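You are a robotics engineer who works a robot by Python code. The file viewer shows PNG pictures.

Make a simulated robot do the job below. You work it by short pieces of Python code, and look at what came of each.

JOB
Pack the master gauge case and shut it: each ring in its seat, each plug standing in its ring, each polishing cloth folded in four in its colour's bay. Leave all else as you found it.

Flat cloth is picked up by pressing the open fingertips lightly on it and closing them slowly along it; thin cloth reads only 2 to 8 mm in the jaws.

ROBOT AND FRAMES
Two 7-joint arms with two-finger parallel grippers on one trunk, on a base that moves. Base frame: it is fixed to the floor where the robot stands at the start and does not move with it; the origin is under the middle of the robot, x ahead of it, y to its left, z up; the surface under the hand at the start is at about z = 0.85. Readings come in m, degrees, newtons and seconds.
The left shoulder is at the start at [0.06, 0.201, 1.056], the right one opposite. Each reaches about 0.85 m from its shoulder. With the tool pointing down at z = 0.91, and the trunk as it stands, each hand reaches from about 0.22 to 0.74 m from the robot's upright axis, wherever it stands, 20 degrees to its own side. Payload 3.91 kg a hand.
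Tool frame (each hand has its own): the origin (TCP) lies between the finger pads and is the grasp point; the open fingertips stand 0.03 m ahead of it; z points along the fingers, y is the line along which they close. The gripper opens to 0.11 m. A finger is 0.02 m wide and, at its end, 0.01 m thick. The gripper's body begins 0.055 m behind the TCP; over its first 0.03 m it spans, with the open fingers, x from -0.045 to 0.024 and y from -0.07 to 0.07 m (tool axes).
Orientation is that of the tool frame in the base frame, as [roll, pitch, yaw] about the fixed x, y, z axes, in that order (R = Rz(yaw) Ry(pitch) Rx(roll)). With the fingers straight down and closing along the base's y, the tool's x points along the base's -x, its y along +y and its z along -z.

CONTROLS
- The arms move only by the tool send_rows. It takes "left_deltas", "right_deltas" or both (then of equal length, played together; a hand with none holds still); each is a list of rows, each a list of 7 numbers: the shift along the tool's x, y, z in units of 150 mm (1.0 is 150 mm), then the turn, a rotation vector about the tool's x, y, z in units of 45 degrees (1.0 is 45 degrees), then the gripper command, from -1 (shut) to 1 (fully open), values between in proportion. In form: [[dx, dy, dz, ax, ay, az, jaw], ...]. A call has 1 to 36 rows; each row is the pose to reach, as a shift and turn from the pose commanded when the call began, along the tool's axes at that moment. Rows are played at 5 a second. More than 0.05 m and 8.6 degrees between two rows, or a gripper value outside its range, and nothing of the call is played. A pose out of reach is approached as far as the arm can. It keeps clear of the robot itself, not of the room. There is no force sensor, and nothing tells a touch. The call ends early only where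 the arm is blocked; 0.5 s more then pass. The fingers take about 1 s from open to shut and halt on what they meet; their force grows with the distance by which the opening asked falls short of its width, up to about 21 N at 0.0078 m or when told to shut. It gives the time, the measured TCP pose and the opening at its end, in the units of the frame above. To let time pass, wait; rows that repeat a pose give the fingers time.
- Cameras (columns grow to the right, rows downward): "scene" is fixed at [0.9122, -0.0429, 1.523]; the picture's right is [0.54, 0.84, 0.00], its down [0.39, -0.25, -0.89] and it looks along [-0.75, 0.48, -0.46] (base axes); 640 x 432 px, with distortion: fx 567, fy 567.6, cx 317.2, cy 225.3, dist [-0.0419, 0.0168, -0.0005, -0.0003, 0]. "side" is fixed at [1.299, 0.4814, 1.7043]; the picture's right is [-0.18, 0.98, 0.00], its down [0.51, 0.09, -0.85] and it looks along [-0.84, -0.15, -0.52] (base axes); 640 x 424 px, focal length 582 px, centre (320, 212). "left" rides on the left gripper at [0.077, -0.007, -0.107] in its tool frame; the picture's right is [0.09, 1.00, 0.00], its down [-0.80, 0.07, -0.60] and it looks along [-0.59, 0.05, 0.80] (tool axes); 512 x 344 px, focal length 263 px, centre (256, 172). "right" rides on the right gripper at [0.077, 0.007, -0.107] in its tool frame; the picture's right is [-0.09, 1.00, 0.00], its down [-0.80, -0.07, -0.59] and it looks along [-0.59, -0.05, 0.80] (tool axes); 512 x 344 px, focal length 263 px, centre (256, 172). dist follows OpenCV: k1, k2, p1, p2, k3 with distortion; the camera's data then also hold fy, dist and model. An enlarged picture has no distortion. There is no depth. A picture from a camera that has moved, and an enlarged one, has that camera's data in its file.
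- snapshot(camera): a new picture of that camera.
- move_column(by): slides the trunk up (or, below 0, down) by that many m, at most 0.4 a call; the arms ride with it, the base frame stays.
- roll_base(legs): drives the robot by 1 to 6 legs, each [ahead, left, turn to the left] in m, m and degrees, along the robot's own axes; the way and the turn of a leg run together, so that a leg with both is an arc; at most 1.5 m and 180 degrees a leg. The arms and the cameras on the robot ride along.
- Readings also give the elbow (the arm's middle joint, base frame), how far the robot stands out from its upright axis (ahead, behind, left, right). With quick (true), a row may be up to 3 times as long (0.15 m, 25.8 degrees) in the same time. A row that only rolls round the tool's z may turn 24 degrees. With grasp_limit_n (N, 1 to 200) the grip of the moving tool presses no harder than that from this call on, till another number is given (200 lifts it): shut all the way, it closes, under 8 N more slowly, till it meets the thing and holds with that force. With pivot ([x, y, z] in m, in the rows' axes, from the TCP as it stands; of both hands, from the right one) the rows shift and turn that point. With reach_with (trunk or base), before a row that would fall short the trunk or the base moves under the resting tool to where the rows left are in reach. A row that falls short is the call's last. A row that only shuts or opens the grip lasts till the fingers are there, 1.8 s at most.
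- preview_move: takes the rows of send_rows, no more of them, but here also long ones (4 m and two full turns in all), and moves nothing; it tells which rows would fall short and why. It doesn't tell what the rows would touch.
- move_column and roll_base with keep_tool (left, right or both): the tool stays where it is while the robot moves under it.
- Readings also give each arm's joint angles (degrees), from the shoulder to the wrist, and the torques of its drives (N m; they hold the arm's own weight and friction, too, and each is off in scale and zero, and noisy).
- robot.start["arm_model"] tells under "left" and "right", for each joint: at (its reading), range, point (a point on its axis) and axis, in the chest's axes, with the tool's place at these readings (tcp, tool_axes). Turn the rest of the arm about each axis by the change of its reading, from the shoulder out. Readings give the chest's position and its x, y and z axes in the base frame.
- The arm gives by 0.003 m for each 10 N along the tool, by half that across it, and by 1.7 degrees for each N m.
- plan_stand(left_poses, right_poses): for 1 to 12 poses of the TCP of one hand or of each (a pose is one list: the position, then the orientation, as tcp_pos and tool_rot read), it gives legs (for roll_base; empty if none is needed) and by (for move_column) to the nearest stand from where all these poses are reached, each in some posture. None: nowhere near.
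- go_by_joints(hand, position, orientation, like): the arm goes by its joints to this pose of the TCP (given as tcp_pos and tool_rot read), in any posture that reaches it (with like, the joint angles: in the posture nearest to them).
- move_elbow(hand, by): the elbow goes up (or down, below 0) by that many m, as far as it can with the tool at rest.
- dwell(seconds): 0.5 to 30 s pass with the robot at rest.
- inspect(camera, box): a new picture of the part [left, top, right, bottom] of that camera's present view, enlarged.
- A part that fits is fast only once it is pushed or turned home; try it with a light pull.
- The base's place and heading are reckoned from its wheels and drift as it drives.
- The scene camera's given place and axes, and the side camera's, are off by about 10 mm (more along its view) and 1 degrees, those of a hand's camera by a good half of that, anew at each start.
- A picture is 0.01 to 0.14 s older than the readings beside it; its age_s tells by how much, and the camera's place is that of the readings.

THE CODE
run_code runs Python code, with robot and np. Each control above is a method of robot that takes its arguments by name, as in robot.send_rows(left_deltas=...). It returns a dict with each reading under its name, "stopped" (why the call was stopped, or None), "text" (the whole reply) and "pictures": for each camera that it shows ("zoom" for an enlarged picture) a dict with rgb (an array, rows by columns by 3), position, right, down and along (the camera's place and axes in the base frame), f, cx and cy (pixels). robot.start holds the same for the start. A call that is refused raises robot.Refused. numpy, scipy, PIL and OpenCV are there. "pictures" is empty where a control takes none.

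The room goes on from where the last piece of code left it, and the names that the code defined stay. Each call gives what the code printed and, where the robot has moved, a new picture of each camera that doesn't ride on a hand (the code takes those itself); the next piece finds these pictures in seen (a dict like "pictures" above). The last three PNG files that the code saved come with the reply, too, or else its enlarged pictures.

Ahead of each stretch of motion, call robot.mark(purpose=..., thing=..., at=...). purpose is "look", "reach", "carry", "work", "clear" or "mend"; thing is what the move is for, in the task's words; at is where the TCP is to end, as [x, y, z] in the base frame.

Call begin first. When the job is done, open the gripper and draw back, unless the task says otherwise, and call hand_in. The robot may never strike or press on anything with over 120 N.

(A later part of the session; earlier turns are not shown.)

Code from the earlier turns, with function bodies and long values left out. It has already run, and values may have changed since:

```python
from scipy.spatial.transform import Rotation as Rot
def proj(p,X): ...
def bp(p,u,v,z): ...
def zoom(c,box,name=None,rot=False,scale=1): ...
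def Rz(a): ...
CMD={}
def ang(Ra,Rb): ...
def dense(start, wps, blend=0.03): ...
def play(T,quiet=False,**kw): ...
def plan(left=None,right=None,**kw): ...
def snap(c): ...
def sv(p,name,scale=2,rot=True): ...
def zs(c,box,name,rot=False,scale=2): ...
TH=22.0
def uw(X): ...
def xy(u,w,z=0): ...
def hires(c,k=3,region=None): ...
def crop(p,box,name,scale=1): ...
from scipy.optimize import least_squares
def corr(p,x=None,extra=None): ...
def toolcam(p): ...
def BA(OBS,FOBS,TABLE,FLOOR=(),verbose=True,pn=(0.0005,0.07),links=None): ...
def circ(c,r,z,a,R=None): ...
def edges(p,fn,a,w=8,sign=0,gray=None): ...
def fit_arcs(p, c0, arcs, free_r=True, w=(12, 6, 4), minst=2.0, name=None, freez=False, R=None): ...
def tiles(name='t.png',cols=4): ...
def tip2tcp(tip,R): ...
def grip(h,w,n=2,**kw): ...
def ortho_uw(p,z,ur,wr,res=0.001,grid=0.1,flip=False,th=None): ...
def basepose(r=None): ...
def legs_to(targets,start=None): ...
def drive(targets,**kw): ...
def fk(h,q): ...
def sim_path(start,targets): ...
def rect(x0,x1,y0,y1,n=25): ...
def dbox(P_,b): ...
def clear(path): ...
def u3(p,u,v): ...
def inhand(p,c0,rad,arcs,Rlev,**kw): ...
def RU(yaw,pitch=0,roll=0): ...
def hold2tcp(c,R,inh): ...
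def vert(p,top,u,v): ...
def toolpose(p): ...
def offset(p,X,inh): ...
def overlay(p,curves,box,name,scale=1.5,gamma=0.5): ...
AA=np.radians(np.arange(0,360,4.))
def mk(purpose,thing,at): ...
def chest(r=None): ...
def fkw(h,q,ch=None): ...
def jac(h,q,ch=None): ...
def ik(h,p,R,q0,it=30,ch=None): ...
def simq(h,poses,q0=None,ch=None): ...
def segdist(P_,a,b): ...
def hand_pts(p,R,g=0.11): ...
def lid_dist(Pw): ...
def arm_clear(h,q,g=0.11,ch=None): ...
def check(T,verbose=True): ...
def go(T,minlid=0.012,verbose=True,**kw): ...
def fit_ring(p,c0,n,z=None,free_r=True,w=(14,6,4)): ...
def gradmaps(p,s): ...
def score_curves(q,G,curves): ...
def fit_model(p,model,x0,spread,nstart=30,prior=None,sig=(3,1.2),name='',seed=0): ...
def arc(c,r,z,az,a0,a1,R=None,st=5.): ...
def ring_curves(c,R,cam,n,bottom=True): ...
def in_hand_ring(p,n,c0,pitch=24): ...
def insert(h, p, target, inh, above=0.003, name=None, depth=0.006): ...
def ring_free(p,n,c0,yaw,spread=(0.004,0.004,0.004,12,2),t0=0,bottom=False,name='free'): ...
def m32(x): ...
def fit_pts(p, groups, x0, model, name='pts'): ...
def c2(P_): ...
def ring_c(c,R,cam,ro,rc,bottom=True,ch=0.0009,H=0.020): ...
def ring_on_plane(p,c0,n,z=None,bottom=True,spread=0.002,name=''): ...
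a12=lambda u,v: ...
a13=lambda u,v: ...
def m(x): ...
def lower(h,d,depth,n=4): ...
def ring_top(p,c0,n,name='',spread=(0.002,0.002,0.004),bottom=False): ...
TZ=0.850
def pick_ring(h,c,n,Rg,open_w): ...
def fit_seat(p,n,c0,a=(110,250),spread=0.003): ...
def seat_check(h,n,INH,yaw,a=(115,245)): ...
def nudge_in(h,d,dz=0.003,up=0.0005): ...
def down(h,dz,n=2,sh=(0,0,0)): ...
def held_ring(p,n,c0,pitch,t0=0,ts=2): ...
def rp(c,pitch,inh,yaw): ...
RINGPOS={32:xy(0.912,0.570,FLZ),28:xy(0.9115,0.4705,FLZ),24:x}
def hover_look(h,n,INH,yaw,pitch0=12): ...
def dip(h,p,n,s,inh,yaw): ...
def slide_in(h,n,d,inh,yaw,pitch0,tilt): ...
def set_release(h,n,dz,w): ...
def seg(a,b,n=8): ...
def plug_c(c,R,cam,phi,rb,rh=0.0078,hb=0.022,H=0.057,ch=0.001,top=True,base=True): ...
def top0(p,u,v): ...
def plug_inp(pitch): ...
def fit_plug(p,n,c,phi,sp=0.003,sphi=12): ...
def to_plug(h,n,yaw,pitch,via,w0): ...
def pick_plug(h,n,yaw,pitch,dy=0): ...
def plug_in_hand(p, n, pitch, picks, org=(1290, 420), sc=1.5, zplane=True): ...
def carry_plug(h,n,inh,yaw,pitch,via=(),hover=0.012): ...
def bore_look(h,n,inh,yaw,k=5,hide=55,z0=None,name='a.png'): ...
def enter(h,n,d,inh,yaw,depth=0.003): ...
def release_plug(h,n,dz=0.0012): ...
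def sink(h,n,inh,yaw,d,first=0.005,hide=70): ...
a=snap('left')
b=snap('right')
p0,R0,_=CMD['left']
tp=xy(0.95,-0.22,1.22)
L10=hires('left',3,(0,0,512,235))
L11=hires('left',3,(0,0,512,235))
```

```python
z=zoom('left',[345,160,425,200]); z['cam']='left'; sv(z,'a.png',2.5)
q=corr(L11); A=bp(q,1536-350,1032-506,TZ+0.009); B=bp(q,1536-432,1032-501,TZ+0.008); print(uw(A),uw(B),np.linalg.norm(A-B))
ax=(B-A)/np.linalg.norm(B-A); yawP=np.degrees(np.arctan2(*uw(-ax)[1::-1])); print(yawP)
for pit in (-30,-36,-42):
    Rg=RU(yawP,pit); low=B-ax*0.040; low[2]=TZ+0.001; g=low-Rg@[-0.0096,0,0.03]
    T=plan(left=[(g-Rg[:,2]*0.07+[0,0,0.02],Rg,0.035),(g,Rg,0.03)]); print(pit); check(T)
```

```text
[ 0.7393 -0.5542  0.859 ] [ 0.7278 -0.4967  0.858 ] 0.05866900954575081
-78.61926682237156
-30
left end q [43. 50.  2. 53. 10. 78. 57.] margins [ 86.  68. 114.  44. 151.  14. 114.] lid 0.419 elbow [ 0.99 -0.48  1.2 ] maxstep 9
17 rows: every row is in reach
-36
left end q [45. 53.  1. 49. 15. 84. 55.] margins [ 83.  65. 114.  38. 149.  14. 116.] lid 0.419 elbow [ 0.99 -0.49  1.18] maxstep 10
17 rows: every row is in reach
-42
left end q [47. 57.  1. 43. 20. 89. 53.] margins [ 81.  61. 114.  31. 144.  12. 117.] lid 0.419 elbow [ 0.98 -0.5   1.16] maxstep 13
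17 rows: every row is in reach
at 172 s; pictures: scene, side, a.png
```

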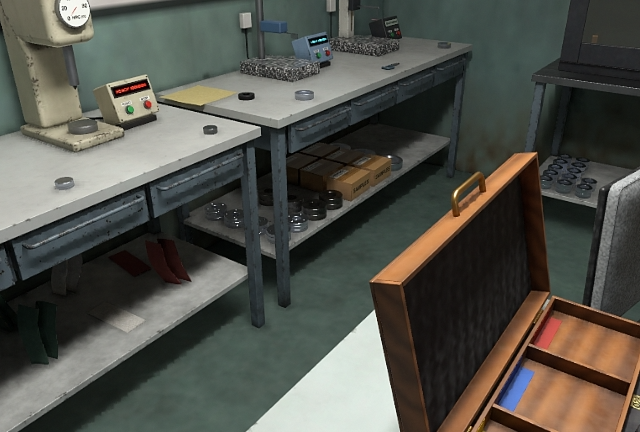

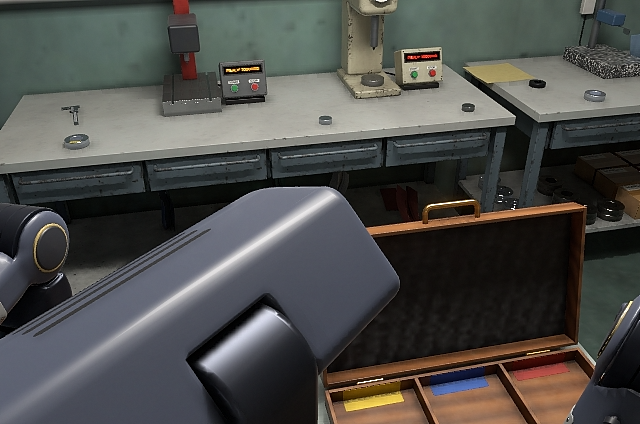

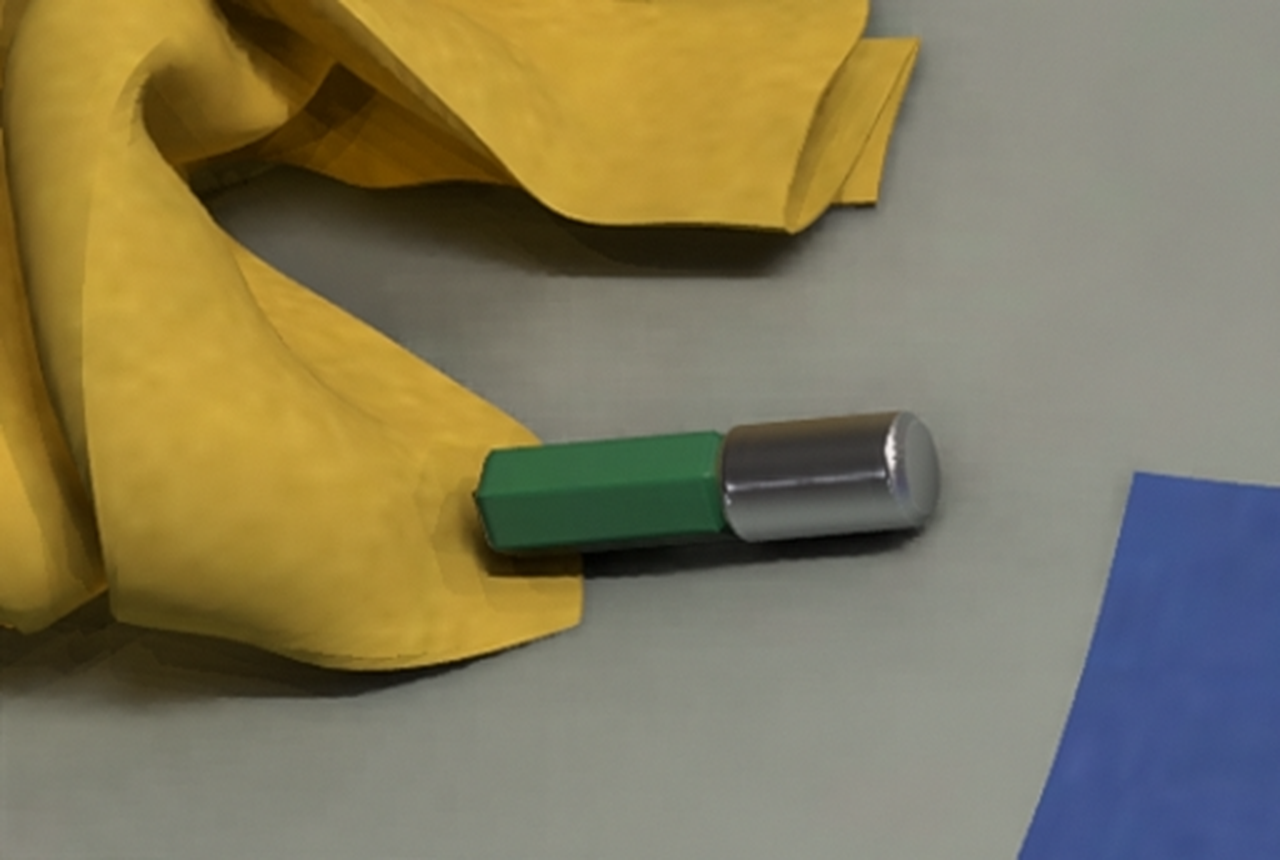

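```python
Rg=RU(yawP,-38); low=B-ax*0.036; low[2]=TZ+0.0008; g=low-Rg@[-0.0096,0,0.03]
mk('mend','plug 16',g)
r=go(plan(left=[(g-Rg[:,2]*0.05+[0,0,0.05],Rg,0.034),(g-Rg[:,2]*0.03+[0,0,0.02],Rg,0.034,0.6)]))
L12=hires('left',3,(0,0,512,235)); sv(L12,'l.png',1,False)
```

```text
left end q [46. 52.  2. 43. 17. 92. 56.] margins [ 83.  66. 114.  38. 147.  14. 115.] lid 0.419 elbow [ 0.99 -0.49  1.19] maxstep 9
17 rows: every row is in reach
t=175.9 stopped=None
 left pos [0.8978, -0.2432, 0.9241] rot [179.9, -38.0, 123.7] gap 0.0479 err_mm [ 1.  -0.7  0.1] 0.3deg q [46.2, 51.6, 2.3, 43.5, 16.0, 91.3, 56.2]
at 176 s; pictures: scene, side, l.png
```

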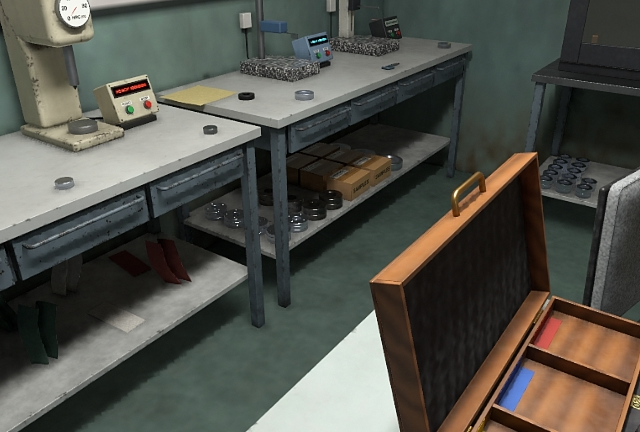

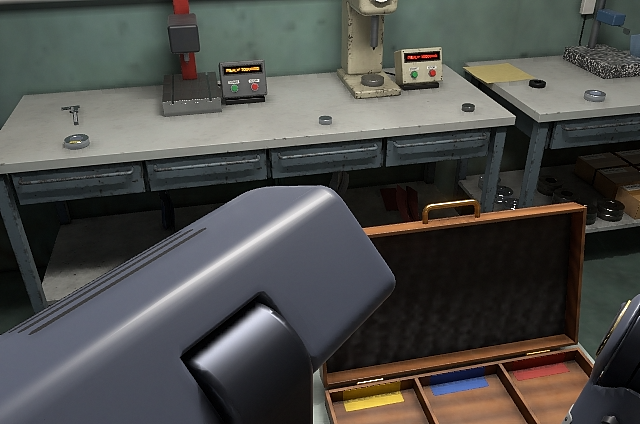

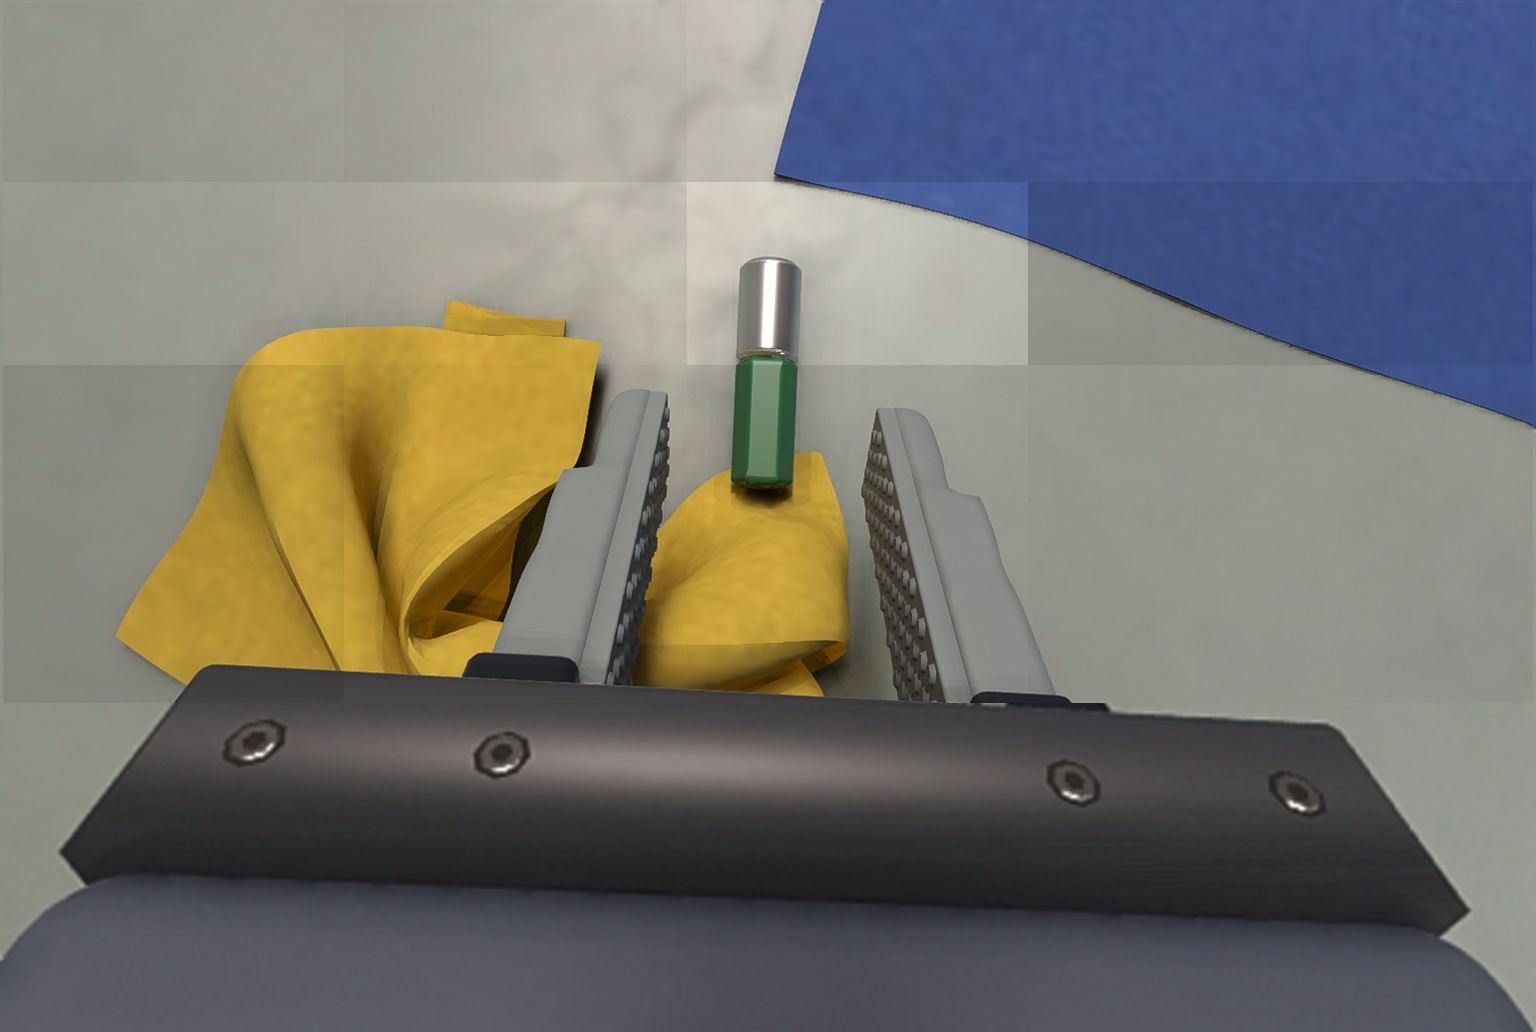

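```python
_dense=dense
def traj(start,wps,blend=0.03,v=0.046,n=None,acc=0.02):
    w2=[(w[0],w[1],start[2])+tuple(w[3:]) for w in wps]
    Pp,Q,G,V=_dense(start,w2,blend)
    G=[];a=start
    for b in wps:
        L=max(np.linalg.norm(np.array(b[0])-a[0]),ang(a[1],b[1])/8.6*0.05,1e-4); G+=[b[2]]*max(2,int(np.ceil(L/0.001))); a=(np.array(b[0],float),b[1])
    G=np.array(G+[wps[-1][2]])
    Rr=Rot.from_quat(Q)
    ds=np.maximum.reduce([np.linalg.norm(np.diff(Pp,axis=0),axis=1),np.degrees((Rr[:-1].inv()*Rr[1:]).magnitude())/8.6*0.05,np.full(len(G)-1,1e-7)])
    vm=v*V.copy(); vm[0]=vm[-1]=0.002
    for i in range(1,len(vm)): vm[i]=min(vm[i],np.sqrt(vm[i-1]**2+2*acc*ds[i-1]))
    for i in range(len(vm)-2,-1,-1): vm[i]=min(vm[i],np.sqrt(vm[i+1]**2+2*acc*ds[i]))
    T=np.concatenate([[0],np.cumsum(ds/((vm[1:]+vm[:-1])/2))])
    m=max(1,int(np.ceil(T[-1]-1e-6)))
    if n is not None: m=max(m,n)
    out=[]
    for t in np.arange(1,m+1)/m*T[-1]:
        f=np.interp(t,T,np.arange(len(T))); i=min(int(f),len(T)-2); a=f-i
        out.append((Pp[i]*(1-a)+Pp[i+1]*a,Rot.from_quat(Q[i]*(1-a)+Q[i+1]*a).as_matrix(),float(G[i])))
    return out
q=corr(L12); B=bp(q,771,262,TZ+0.007); A=bp(q,762,484,TZ+0.008); print(uw(A),uw(B),np.linalg.norm(A-B))
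ax=(B-A)*[1,1,0]; ax/=np.linalg.norm(ax); yawP=np.degrees(np.arctan2(*uw(-ax)[1::-1])); print(yawP)
Rg=RU(yawP,-38); low=(A+B)/2-ax*0.009; low[2]=TZ+0.0005; g=low-Rg@[-0.0096,0,0.03]
r=go(plan(left=[(g+[0,0,0.012],Rg,0.034,0.5),(g,Rg,0.034,0.3)],blend=0.008),verbose=False)
r=grip('left',0.0,2)
r=go(plan(left=[(g+[0,0,0.035],Rg,0,0.4)]),verbose=False)
p=hires('left',5,(205,60,307,195)); crop(p,(1025,300,1535,975),'a.png',1.5); Hp=p
```

```text
[ 0.7389 -0.5494  0.858 ] [ 0.7261 -0.4938  0.857 ] 0.05707278693933112
-77.04360587053412
t=177.5 stopped=None
 left pos [0.8868, -0.2268, 0.8804] rot [179.9, -38.0, 125.2] gap 0.0343 err_mm [ 0.8 -1.3  0.3] 0.2deg q [45.8, 52.9, 2.2, 50.2, 16.8, 82.8, 55.4]
t=178.4 stopped=None
 left pos [0.8866, -0.2272, 0.8804] rot [180.0, -38.0, 125.3] gap 0.0148 err_mm [ 0.6 -1.7  0.3] 0.3deg q [45.8, 52.9, 2.2, 50.2, 16.8, 82.7, 55.5]
t=180.0 stopped=None
 left pos [0.8887, -0.2244, 0.9135] rot [179.9, -38.0, 125.3] gap 0.0147 err_mm [ 2.7  1.1 -1.6] 0.3deg q [45.0, 49.4, 2.1, 51.0, 16.9, 85.2, 57.1]
at 180 s; pictures: scene, side, a.png
```

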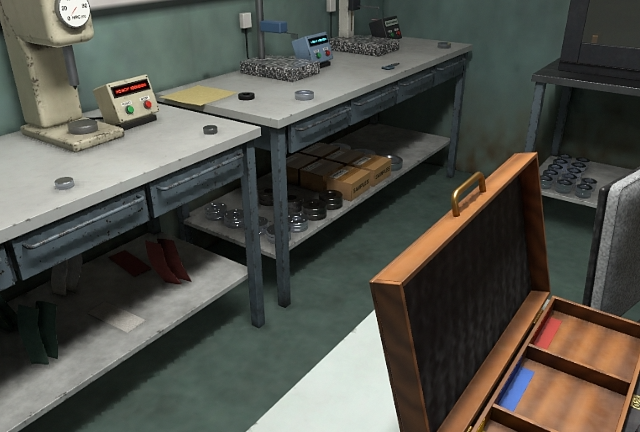

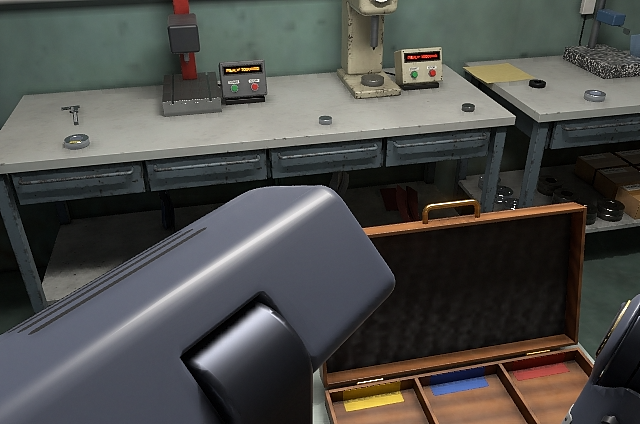

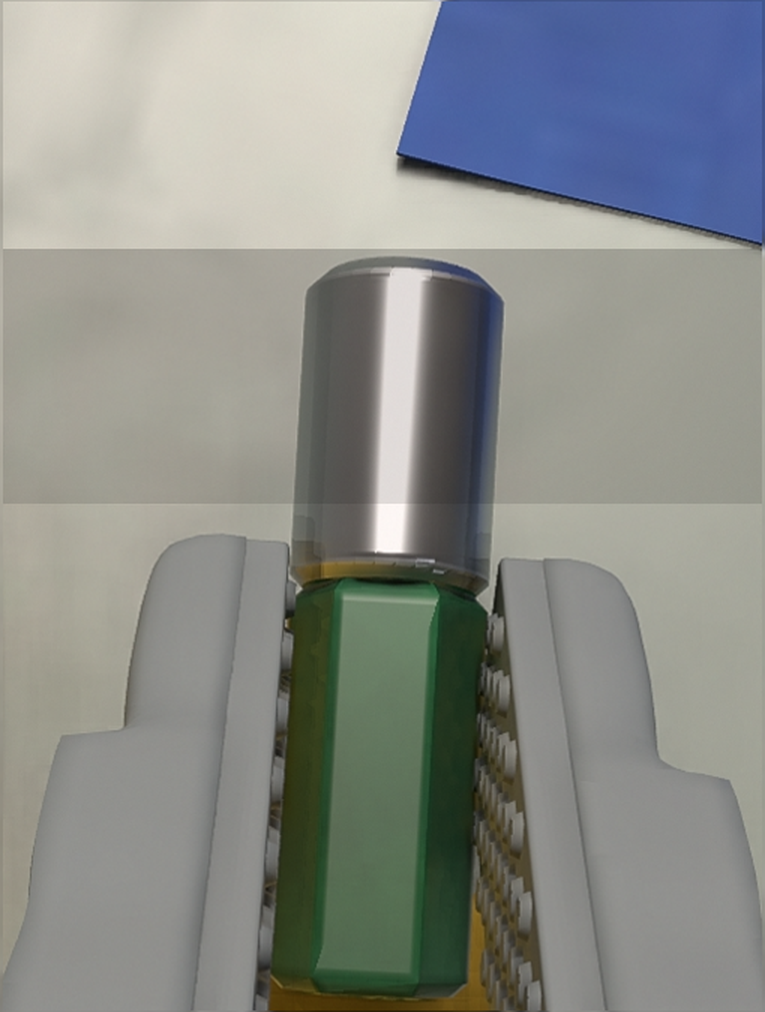

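```python
q=corr(toolcam(Hp)); P_=lambda L:np.array(L,float)/1.5+[1025,300]
def res(x):
    a=np.array([np.sin(np.radians(x[3])),0,np.cos(np.radians(x[3]))]); Y=np.array([0,1.,0]); c=x[:3]; r=[]
    for z,rr,l,rg in ((0.002,0.0080,(306,291),(505,305)),(0.023,0.0080,(291,570),(489,582)),(0.055,0.0079,(273,980),(467,988))):
        r+=list(proj(q,c-a*z-Y*rr)-P_(l))+list(proj(q,c-a*z+Y*rr)-P_(rg))
    return np.r_[np.array(r)*np.tile([1,0.3],6),(x[3]-51)/1.0]
c0=Rg.T@(B-g); s=least_squares(res,np.r_[c0,51],x_scale=[1e-3]*3+[1]); print(c0,s.x.round(4),s.fun.round(1))
INH=s.x[:3].copy(); PIT=s.x[3]
RINGPOS[16]=xy(0.9047,0.1712,0.856)
Rs=RU(112,PIT); hv=hold2tcp(RINGPOS[16]+[0,0,0.02+0.006],Rs,INH); p0=CMD['left'][0]
T=plan(left=[(p0+[0,0,0.06],RU(yawP+360-15,-28),0),(xy(0.76,-0.30,1.03),RU(205,15),0),(xy(0.85,0.0,1.02),RU(130,42),0),(hv+[0,0,0.05],Rs,0),(hv,Rs,0,0.6)],blend=0.05)
ok,out=check(T); print(out['left'][2].round(0))
```

```text
[ 2.39774292e-02 -5.10107860e-07  4.79849444e-02] [ 2.46000e-02 -0.00000e+00  4.69000e-02  5.10866e+01] [ 1.8  2.4  2.2  2.9  0.2 -1.1  2.  -0.5 -5.  -2.3 -1.  -1.3  0.1]
left end q [-73.  54. -31. 119. -42. -33.  35.] margins [ 56.  64. 116.  28.  87.  23. 115.] lid 0.199 elbow [ 1.11 -0.07  1.33] maxstep 23
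29 rows: every row is in reach
[[ 44.  50.   2.  49.  16.  87.  57.]
 [ 42.  49.   1.  47.  13.  90.  55.]
 [ 39.  47.   0.  46.   8.  92.  53.]
 [ 36.  43.  -0.  51.   4.  90.  49.]
 [ 32.  38.  -0.  59.   1.  85.  46.]
 [ 29.  34.   0.  66.  -3.  79.  44.]
 [ 25.  30.   1.  73.  -7.  74.  43.]
 [ 21.  27.   1.  79. -11.  69.  42.]
 [ 17.  24.   2.  84. -15.  65.  42.]
 [ 13.  22.   3.  89. -20.  62.  43.]
 [  9.  20.   4.  93. -25.  59.  44.]
 [  5.  19.   4.  97. -30.  56.  45.]
 [  2.  17.   6. 101. -35.  54.  46.]
 [ -1.  15.   7. 106. -37.  50.  46.]
 [ -2.  14.   9. 110. -38.  45.  44.]
 [ -3.  13.  11. 114. -39.  41.  42.]
 [ -5.  13.  13. 117. -40.  36.  41.]
 [ -6.  13.  15. 119. -42.  32.  39.]
 [ -8.  14.  17. 121. -44.  28.  38.]
 [-10.  15.  18. 123. -47.  24.  37.]
 [-12.  17.  19. 124. -51.  20.  37.]
 [-15.  19.  19. 124. -55.  16.  37.]
 [-21.  22.  16. 124. -62.  11.  41.]
 [-39.  26.  -1. 124. -77.   2.  57.]
 [-62.  33. -24. 123. -64. -13.  50.]
 [-69.  40. -27. 121. -56. -20.  44.]
 [-72.  46. -29. 119. -49. -26.  40.]
 [-73.  52. -30. 119. -44. -31.  37.]
 [-73.  54. -31. 119. -42. -33.  35.]]
at 180 s; pictures: scene, side
```

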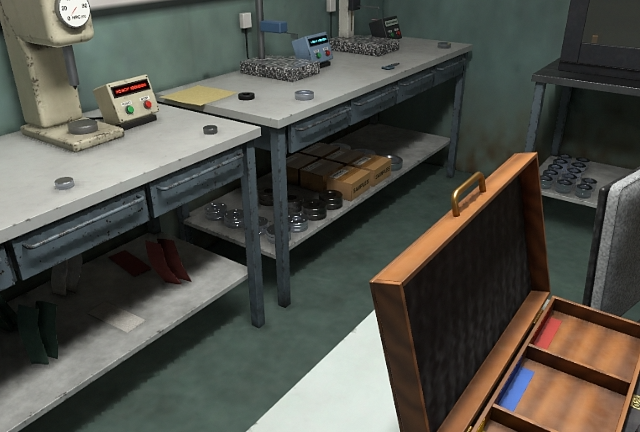

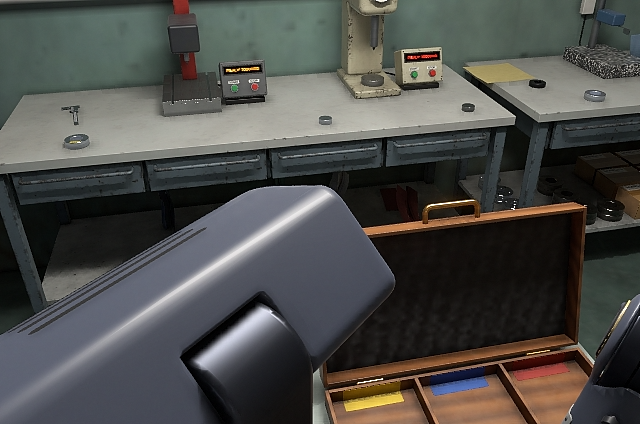

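```python
for yw in (80,95,128,138):
    Rs=RU(yw,PIT); hv=hold2tcp(RINGPOS[16]+[0,0,0.02+0.006],Rs,INH)
    T=plan(left=[(p0+[0,0,0.06],RU(yawP+360-15,-28),0),(xy(0.76,-0.30,1.03),RU(205,15),0),(xy(0.84,0.0,1.02),RU(yw+15,42),0),(hv+[0,0,0.05],Rs,0),(hv,Rs,0,0.6),(hv-[0,0,0.026],Rs,0,0.3)],blend=0.05)
    print(yw); ok,out=check(T); print(out['left'][2][-13::2].round(0))
```

```text
80
left end q [ -3.  65.  40. 105. -25.  12. -52.] margins [ 85.  53.  99.  35. 129.  23. 115.] lid 0.151 elbow [ 0.88 -0.27  1.2 ] maxstep 8
35 rows: left hand would fall short: row 27, 28, 29, 30, 31, 32, 33, 34, 35 (row 27: joint 7 at its end (1 is at the shoulder); short by 0.005 m and 72.0 degrees; another posture of the arm reaches the last pose; with reach_with the robot looks for a place from which the rows are in reach)
[[ 13.  19.  34. 117. -14.  28. -22.]
 [ 15.  25.  42. 115. -13.  28. -35.]
 [ 15.  33.  47. 112. -14.  30. -45.]
 [  6.  44.  47. 110. -18.  25. -47.]
 [ -3.  56.  45. 106. -21.  19. -48.]
 [ -3.  62.  42. 106. -23.  14. -51.]
 [ -3.  65.  40. 105. -25.  12. -52.]]
95
left end q [-20.  56.  22. 114. -35. -10. -20.] margins [ 85.  62. 107.  33. 128.  23. 115.] lid 0.174 elbow [ 0.92 -0.22  1.27] maxstep 8
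33 rows: left hand would fall short: row 28, 29, 30, 31, 32, 33 (row 28: joint 7 at its end (1 is at the shoulder); short by 0.01 m and 79.0 degrees; another posture of the arm reaches the last pose; with reach_with the robot looks for a place from which the rows are in reach)
[[  3.  16.  25. 119. -27.  25.   4.]
 [  6.  20.  33. 119. -24.  21.  -9.]
 [  8.  27.  40. 118. -25.  19. -19.]
 [ -4.  37.  37. 117. -30.  11. -19.]
 [-15.  47.  31. 114. -33.   1. -18.]
 [-19.  53.  25. 114. -34.  -6. -19.]
 [-20.  56.  22. 114. -35. -10. -20.]]
128
left end q [ -35.   58.   22.  120. -145.   41.  129.] margins [ 85.  60. 125.  28.  19.  23.  43.] lid 0.193 elbow [ 0.95 -0.15  1.28] maxstep 16
29 rows: every row is in reach
[[ -10.   14.   13.  118.  -48.   35.   51.]
 [ -18.   17.   14.  122.  -60.   27.   58.]
 [ -27.   22.   12.  124.  -79.   20.   72.]
 [ -38.   31.   12.  123. -111.   21.  104.]
 [ -39.   44.   20.  121. -129.   31.  120.]
 [ -37.   53.   22.  120. -140.   38.  127.]
 [ -35.   58.   22.  120. -145.   41.  129.]]
138
left end q [ -45.   58.   18.  119. -134.   46.  135.] margins [ 82.  60. 129.  29.  30.  23.  37.] lid 0.194 elbow [ 0.98 -0.11  1.29] maxstep 11
28 rows: every row is in reach
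[[ -11.   15.   11.  117.  -49.   39.   58.]
 [ -21.   18.   13.  122.  -64.   32.   70.]
 [ -32.   24.   12.  123.  -84.   29.   87.]
 [ -41.   34.   14.  122. -104.   31.  108.]
 [ -47.   45.   17.  119. -119.   38.  122.]
 [ -46.   54.   18.  119. -130.   43.  132.]
 [ -45.   58.   18.  119. -134.   46.  135.]]
at 180 s; pictures: scene, side
```

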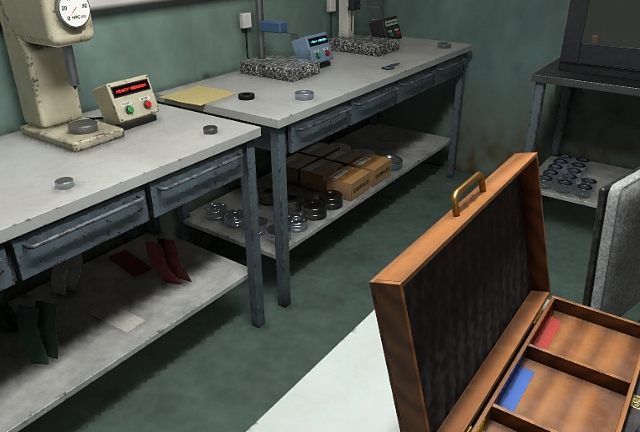

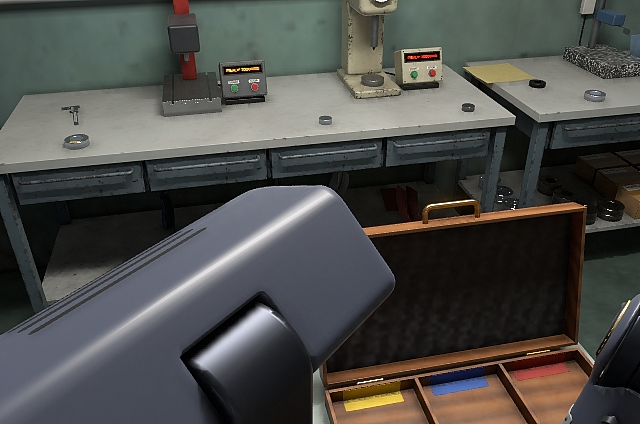

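```python
Rs=RU(132,PIT); hv=hold2tcp(RINGPOS[16]+[0,0,0.02+0.007],Rs,INH)
T=plan(left=[(p0+[0,0,0.06],RU(yawP+360-15,-28),0),(xy(0.76,-0.30,1.03),RU(205,15),0),(xy(0.84,0.0,1.02),RU(147,42),0,0.8),(hv+[0,0,0.05],Rs,0,0.7),(hv,Rs,0,0.5)],blend=0.05)
mk('carry','plug 16',hv-[0,0,0.027]); r=go(T); print(r['left_joint torques'])
p=hires('left',5,(205,40,307,195)); t,R=toolpose(p)
overlay(p,[(circ(RINGPOS[16],0.0181,0.02,AA),(0,255,0)),(circ(RINGPOS[16],0.00925,0.02,AA),(0,255,0)),(circ(t+R@INH,0.008,0.002,AA),(255,0,0)),(circ(t+R@INH,0.008,0.023,AA),(255,0,0))],(1025,200,1535,975),'a.png',1.4,0.7)
```

```text
left end q [ -40.   53.   21.  120. -136.   40.  128.] margins [ 85.  65. 126.  28.  28.  23.  44.] lid 0.194 elbow [ 0.98 -0.15  1.31] maxstep 10
31 rows: every row is in reach
t=187.4 stopped=None
 left pos [0.7944, 0.4879, 0.9314] rot [-179.8, 51.0, -25.8] gap 0.0147 err_mm [ 0.8 -0.5 -0.2] 0.2deg q [-36.8, 54.0, 24.9, 120.2, -134.7, 42.4, 124.9]
[-3.53, -8.85, 4.03, -2.73, -0.4, 0.43, -0.01]
at 187 s; pictures: scene, side, a.png
```

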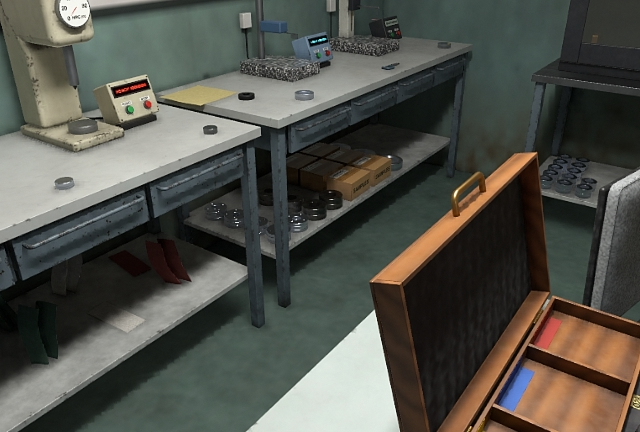

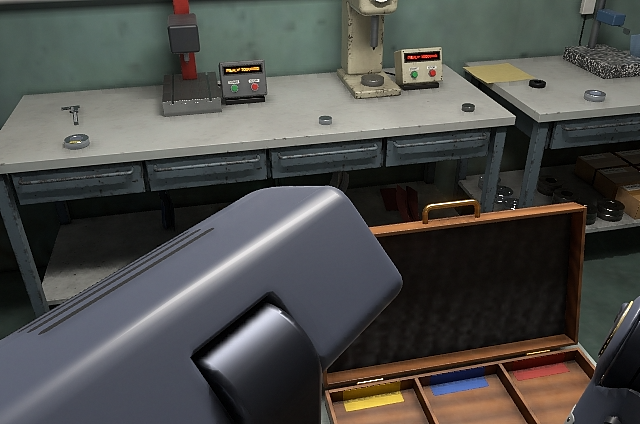

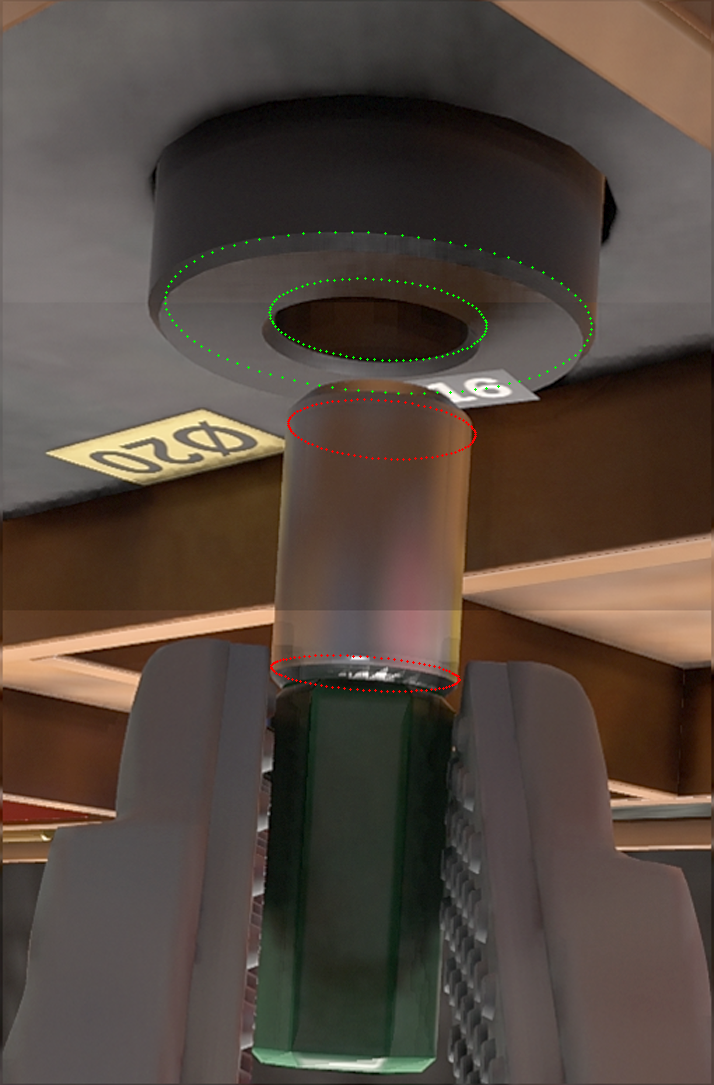

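```python
P_=lambda L:np.array(L,float)/1.4+[1025,200]
x,e=fit_pts(p,[P_([(148,303),(595,330),(374,232),(230,247),(520,268)]),P_([(372,250)]),P_([(262,328),(479,341),(368,297),(372,375)])],RINGPOS[16],lambda x:[arc(x,0.019,0.0191,0,0,360,None,2),arc(x,0.0181,0.02,0,0,360,None,2),arc(x,0.00925,0.02,0,0,360,None,2)])
F=Rz(132+TH); INH=INH+[0,-0.0003,0]; d=offset(p,x+[0,0,0.02],INH); print(uw(x),e,(F.T@d*1000).round(2),(F.T@offset(p,RINGPOS[16]+[0,0,0.02],INH)*1000).round(2))
```

```text
[0.905  0.1717 0.8574] 0.79 [-0.48 -1.19 -5.73] [-0.65 -0.69 -7.16]
at 187 s; pictures: none, as the robot has not moved
```

```python
p0,R0,gw=CMD['left']; sh=np.array([d[0],d[1],0]); dz=d[2]
r=play({'left':[(p0+sh+[0,0,z],R0,gw) for z in (dz*0.3,dz+0.0015,dz-0.001,dz-0.003,dz-0.005)]}); print(r['left_joint torques'])
p=hires('left',5,(205,60,307,195)); t,R=toolpose(p); print((F.T@offset(p,x+[0,0,0.02],INH)*1000).round(2))
overlay(p,[(circ(x,0.0181,0.02,AA),(0,255,0)),(circ(t+R@INH,0.008,0.023,AA),(255,0,0))],(1025,300,1535,975),'a.png',1.4,0.7)
```

```text
t=188.6 stopped=None
 left pos [0.7934, 0.4885, 0.9268] rot [179.9, 51.7, -26.0] gap 0.0147 err_mm [-1.2 -0.8  5.9] 0.6deg q [-37.5, 55.1, 24.1, 120.4, -136.8, 43.7, 127.1]
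[-2.4, -5.28, 2.8, -0.88, 0.14, -0.57, 0.04]
[-0.31  0.21 -0.53]
at 189 s; pictures: scene, side, a.png
```

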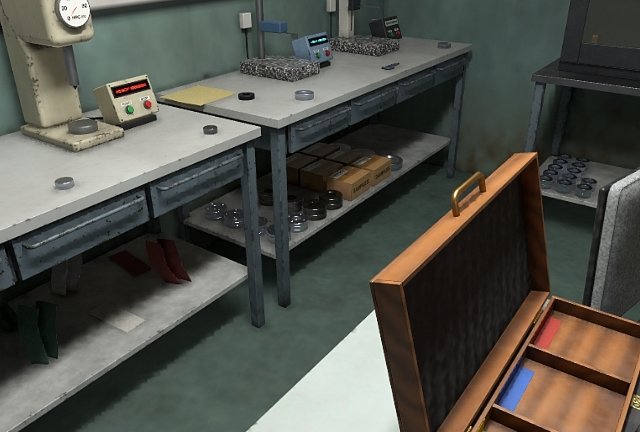

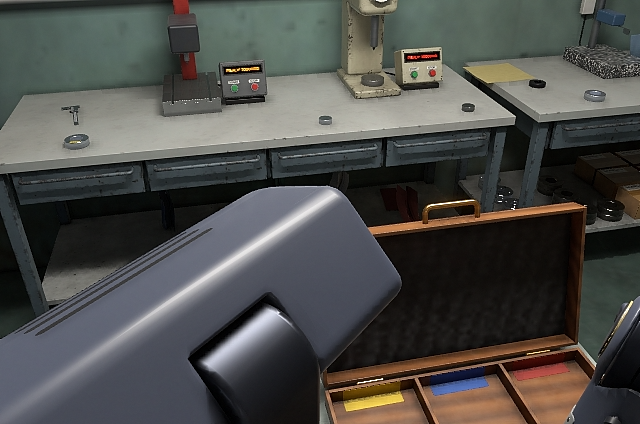

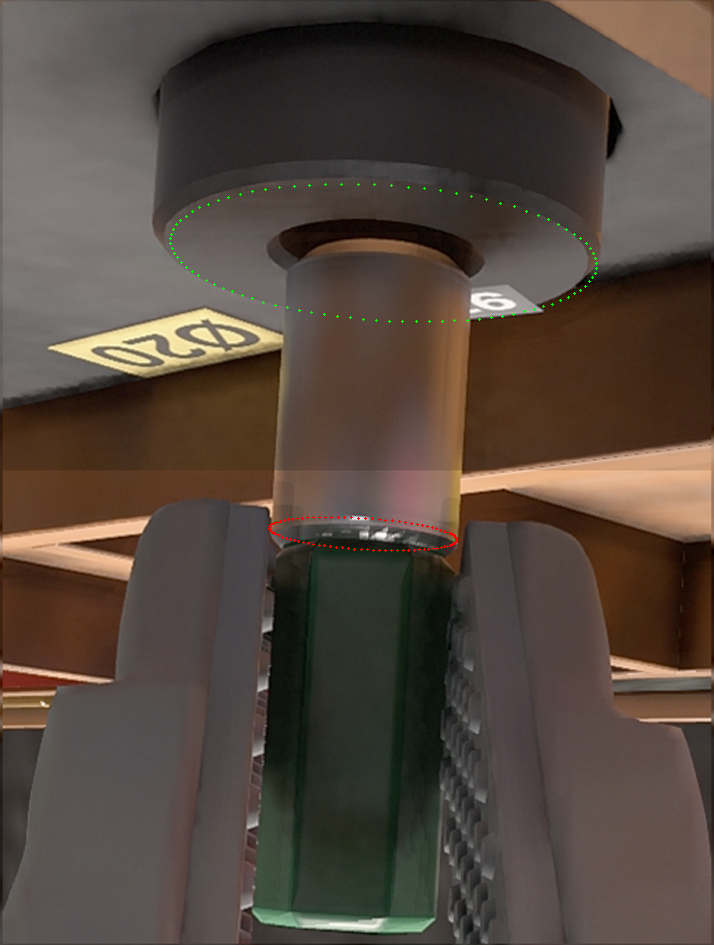

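```python
z=zoom('left',[232,80,280,112]); z['cam']='left'; sv(z,'a.png',2.5,False)
P_=lambda L:np.array(L,float)/1.4+[1025,300]
x2,e=fit_pts(p,[P_([(152,225),(603,258),(378,160)]),P_([(377,178)]),P_([(266,250),(485,265),(374,219)])],x,lambda x:[arc(x,0.019,0.0191,0,0,360,None,2),arc(x,0.0181,0.02,0,0,360,None,2),arc(x,0.00925,0.02,0,0,360,None,2)]); print(uw(x2),e)
for pen in (0,0.0003):
    y,e=fit_pts(p,[P_([(378,238),(320,244),(440,250)]),P_([(286,275),(470,285),(378,252)])],x2[:2],lambda y:[arc(np.r_[y,x2[2]+0.02-pen],0.006,0,0,0,360,None,2),arc(np.r_[y,x2[2]+0.02-pen],0.008,0.002,0,0,360,None,2)]); print((F.T@np.r_[x2[:2]-y,0]*1000).round(2),e)
```

```text
[0.9069 0.1705 0.8578] 0.55
[-1.23 -0.39  0.  ] 0.86
[-2.11 -0.42  0.  ] 0.75
at 189 s; pictures: a.png
```

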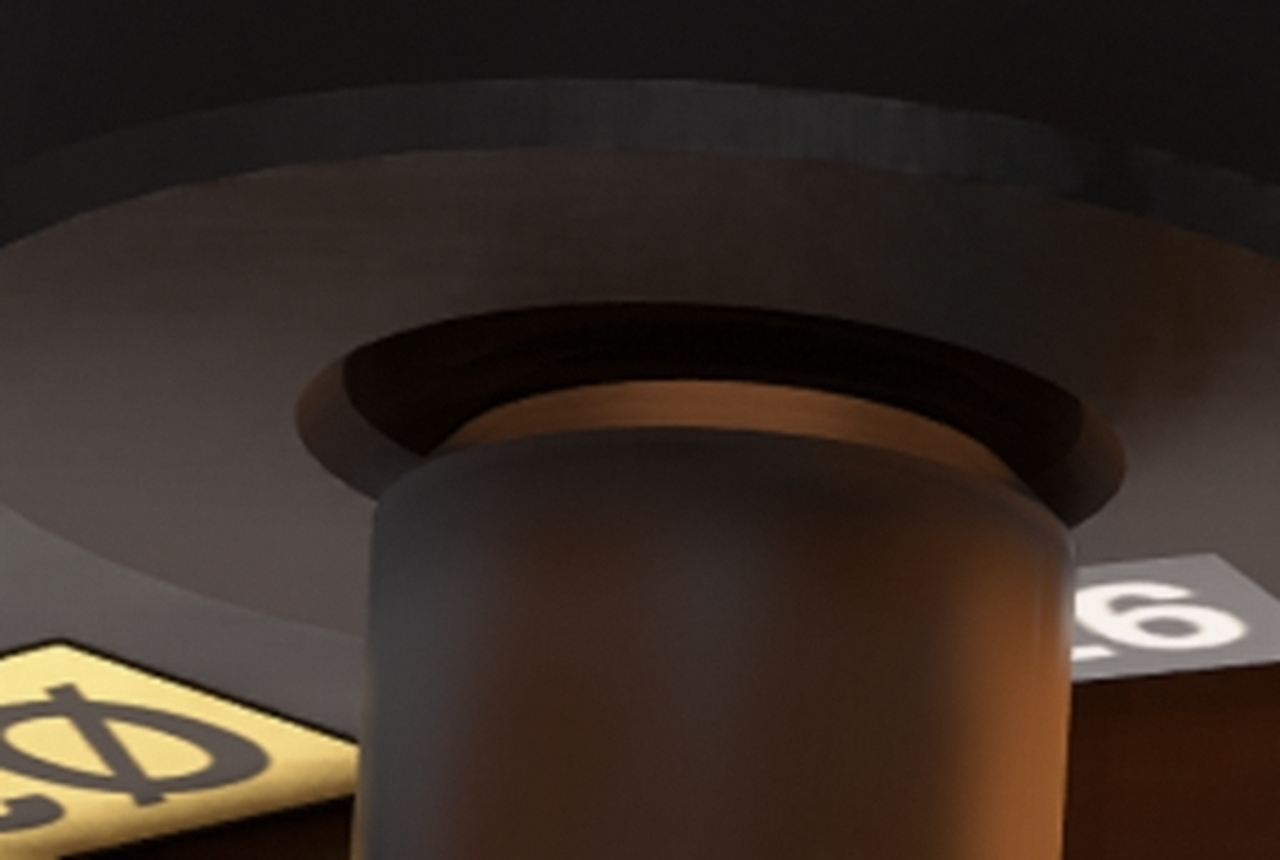

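```python
p0,R0,gw=CMD['left']; pc=p0+[0,0,0.0058]
mk('mend','plug 16',pc-[0,0,0.004])
r=play({'left':[(pc+F@[f*1e-3,-0.0004,z*1e-3],R0,gw) for f,z in ((0,0.8),(-0.9,0.3),(-1.3,-0.8),(-1.8,-1.8),(-1.9,-2.8),(-1.8,-3.6))]}); print(r['left_joint torques'])
z=zoom('left',[226,70,286,110]); sv(z,'a.png',2,False)
```

```text
t=190.1 stopped=None
 left pos [0.7952, 0.4882, 0.9244] rot [-179.8, 51.0, -25.8] gap 0.0147 err_mm [-1.2 -0.6  1.3] 0.2deg q [-37.4, 55.0, 24.2, 120.5, -136.3, 43.2, 126.8]
[-3.06, -8.4, 4.13, -2.8, -0.52, 0.52, 0.04]
at 190 s; pictures: scene, side, a.png
```

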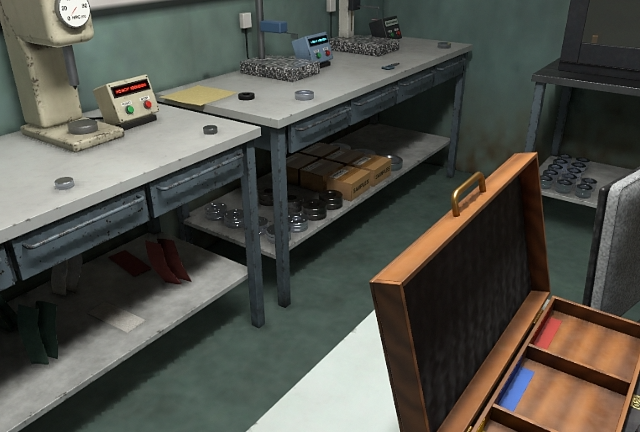

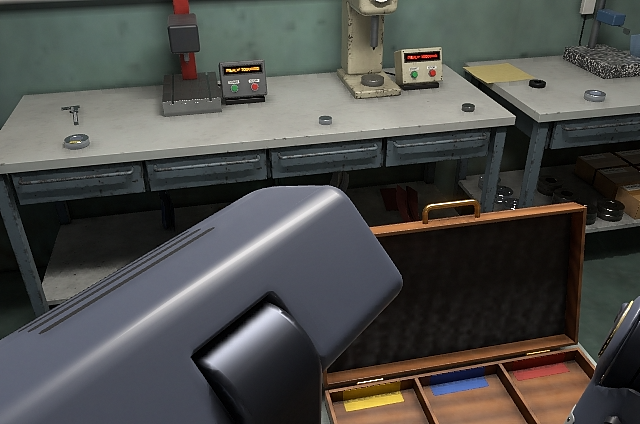

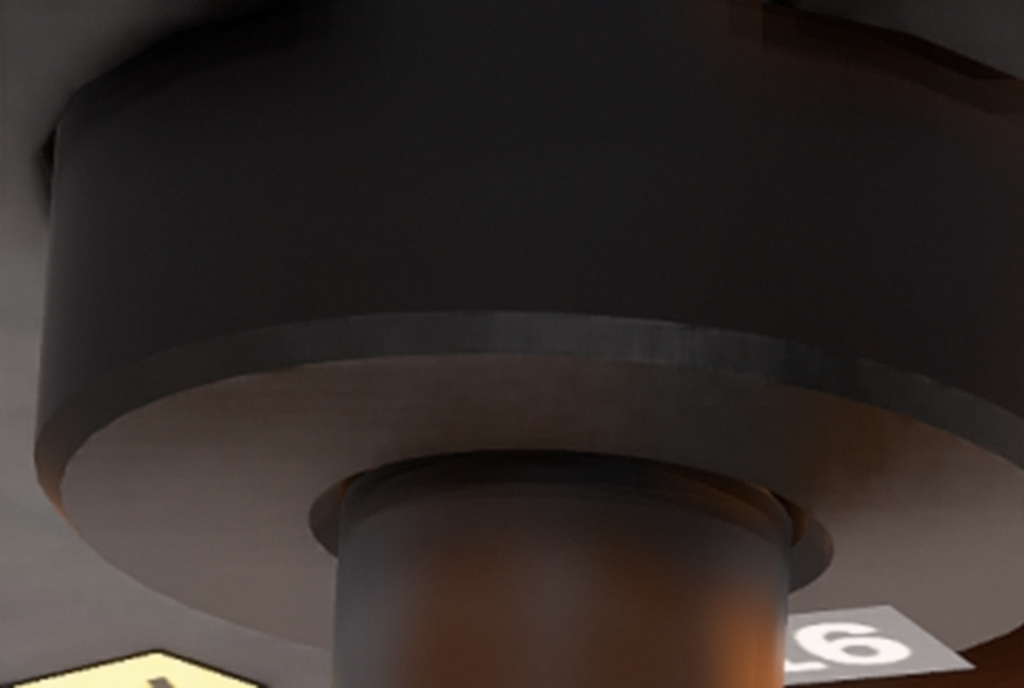

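```python
mk('carry','plug 16',CMD['left'][0]-[0,0,0.016])
z0=r['left_tcp_pos'][2]; r=down('left',0.006,3,F@[0,0.0002,0]); mv=z0-r['left_tcp_pos'][2]; print(mv,r['left_joint torques'])
if mv>0.004:
    r=down('left',0.0105,4); print(r['left_joint torques'])
z=zoom('left',[206,70,306,137]); sv(z,'a.png',2,False); print(z['position'])
```

```text
t=191.0 stopped=None
 left pos [0.795, 0.4883, 0.9173] rot [-179.9, 51.0, -25.8] gap 0.0147 err_mm [-1.3 -0.4  0.2] 0.2deg q [-37.1, 56.2, 24.2, 120.6, -137.4, 44.3, 127.5]
0.007099999999999995 [-3.52, -8.76, 4.12, -2.35, -0.56, 0.48, 0.04]
t=192.1 stopped=None
 left pos [0.7949, 0.4867, 0.9063] rot [-179.7, 51.1, -25.9] gap 0.0147 err_mm [-1.4 -2.  -0.3] 0.2deg q [-36.2, 58.3, 24.2, 120.6, -139.9, 45.6, 128.7]
[-2.8, -8.89, 4.43, -1.92, -0.5, 0.61, 0.02]
[0.916  0.4371 0.9117]
at 192 s; pictures: scene, side, a.png
```

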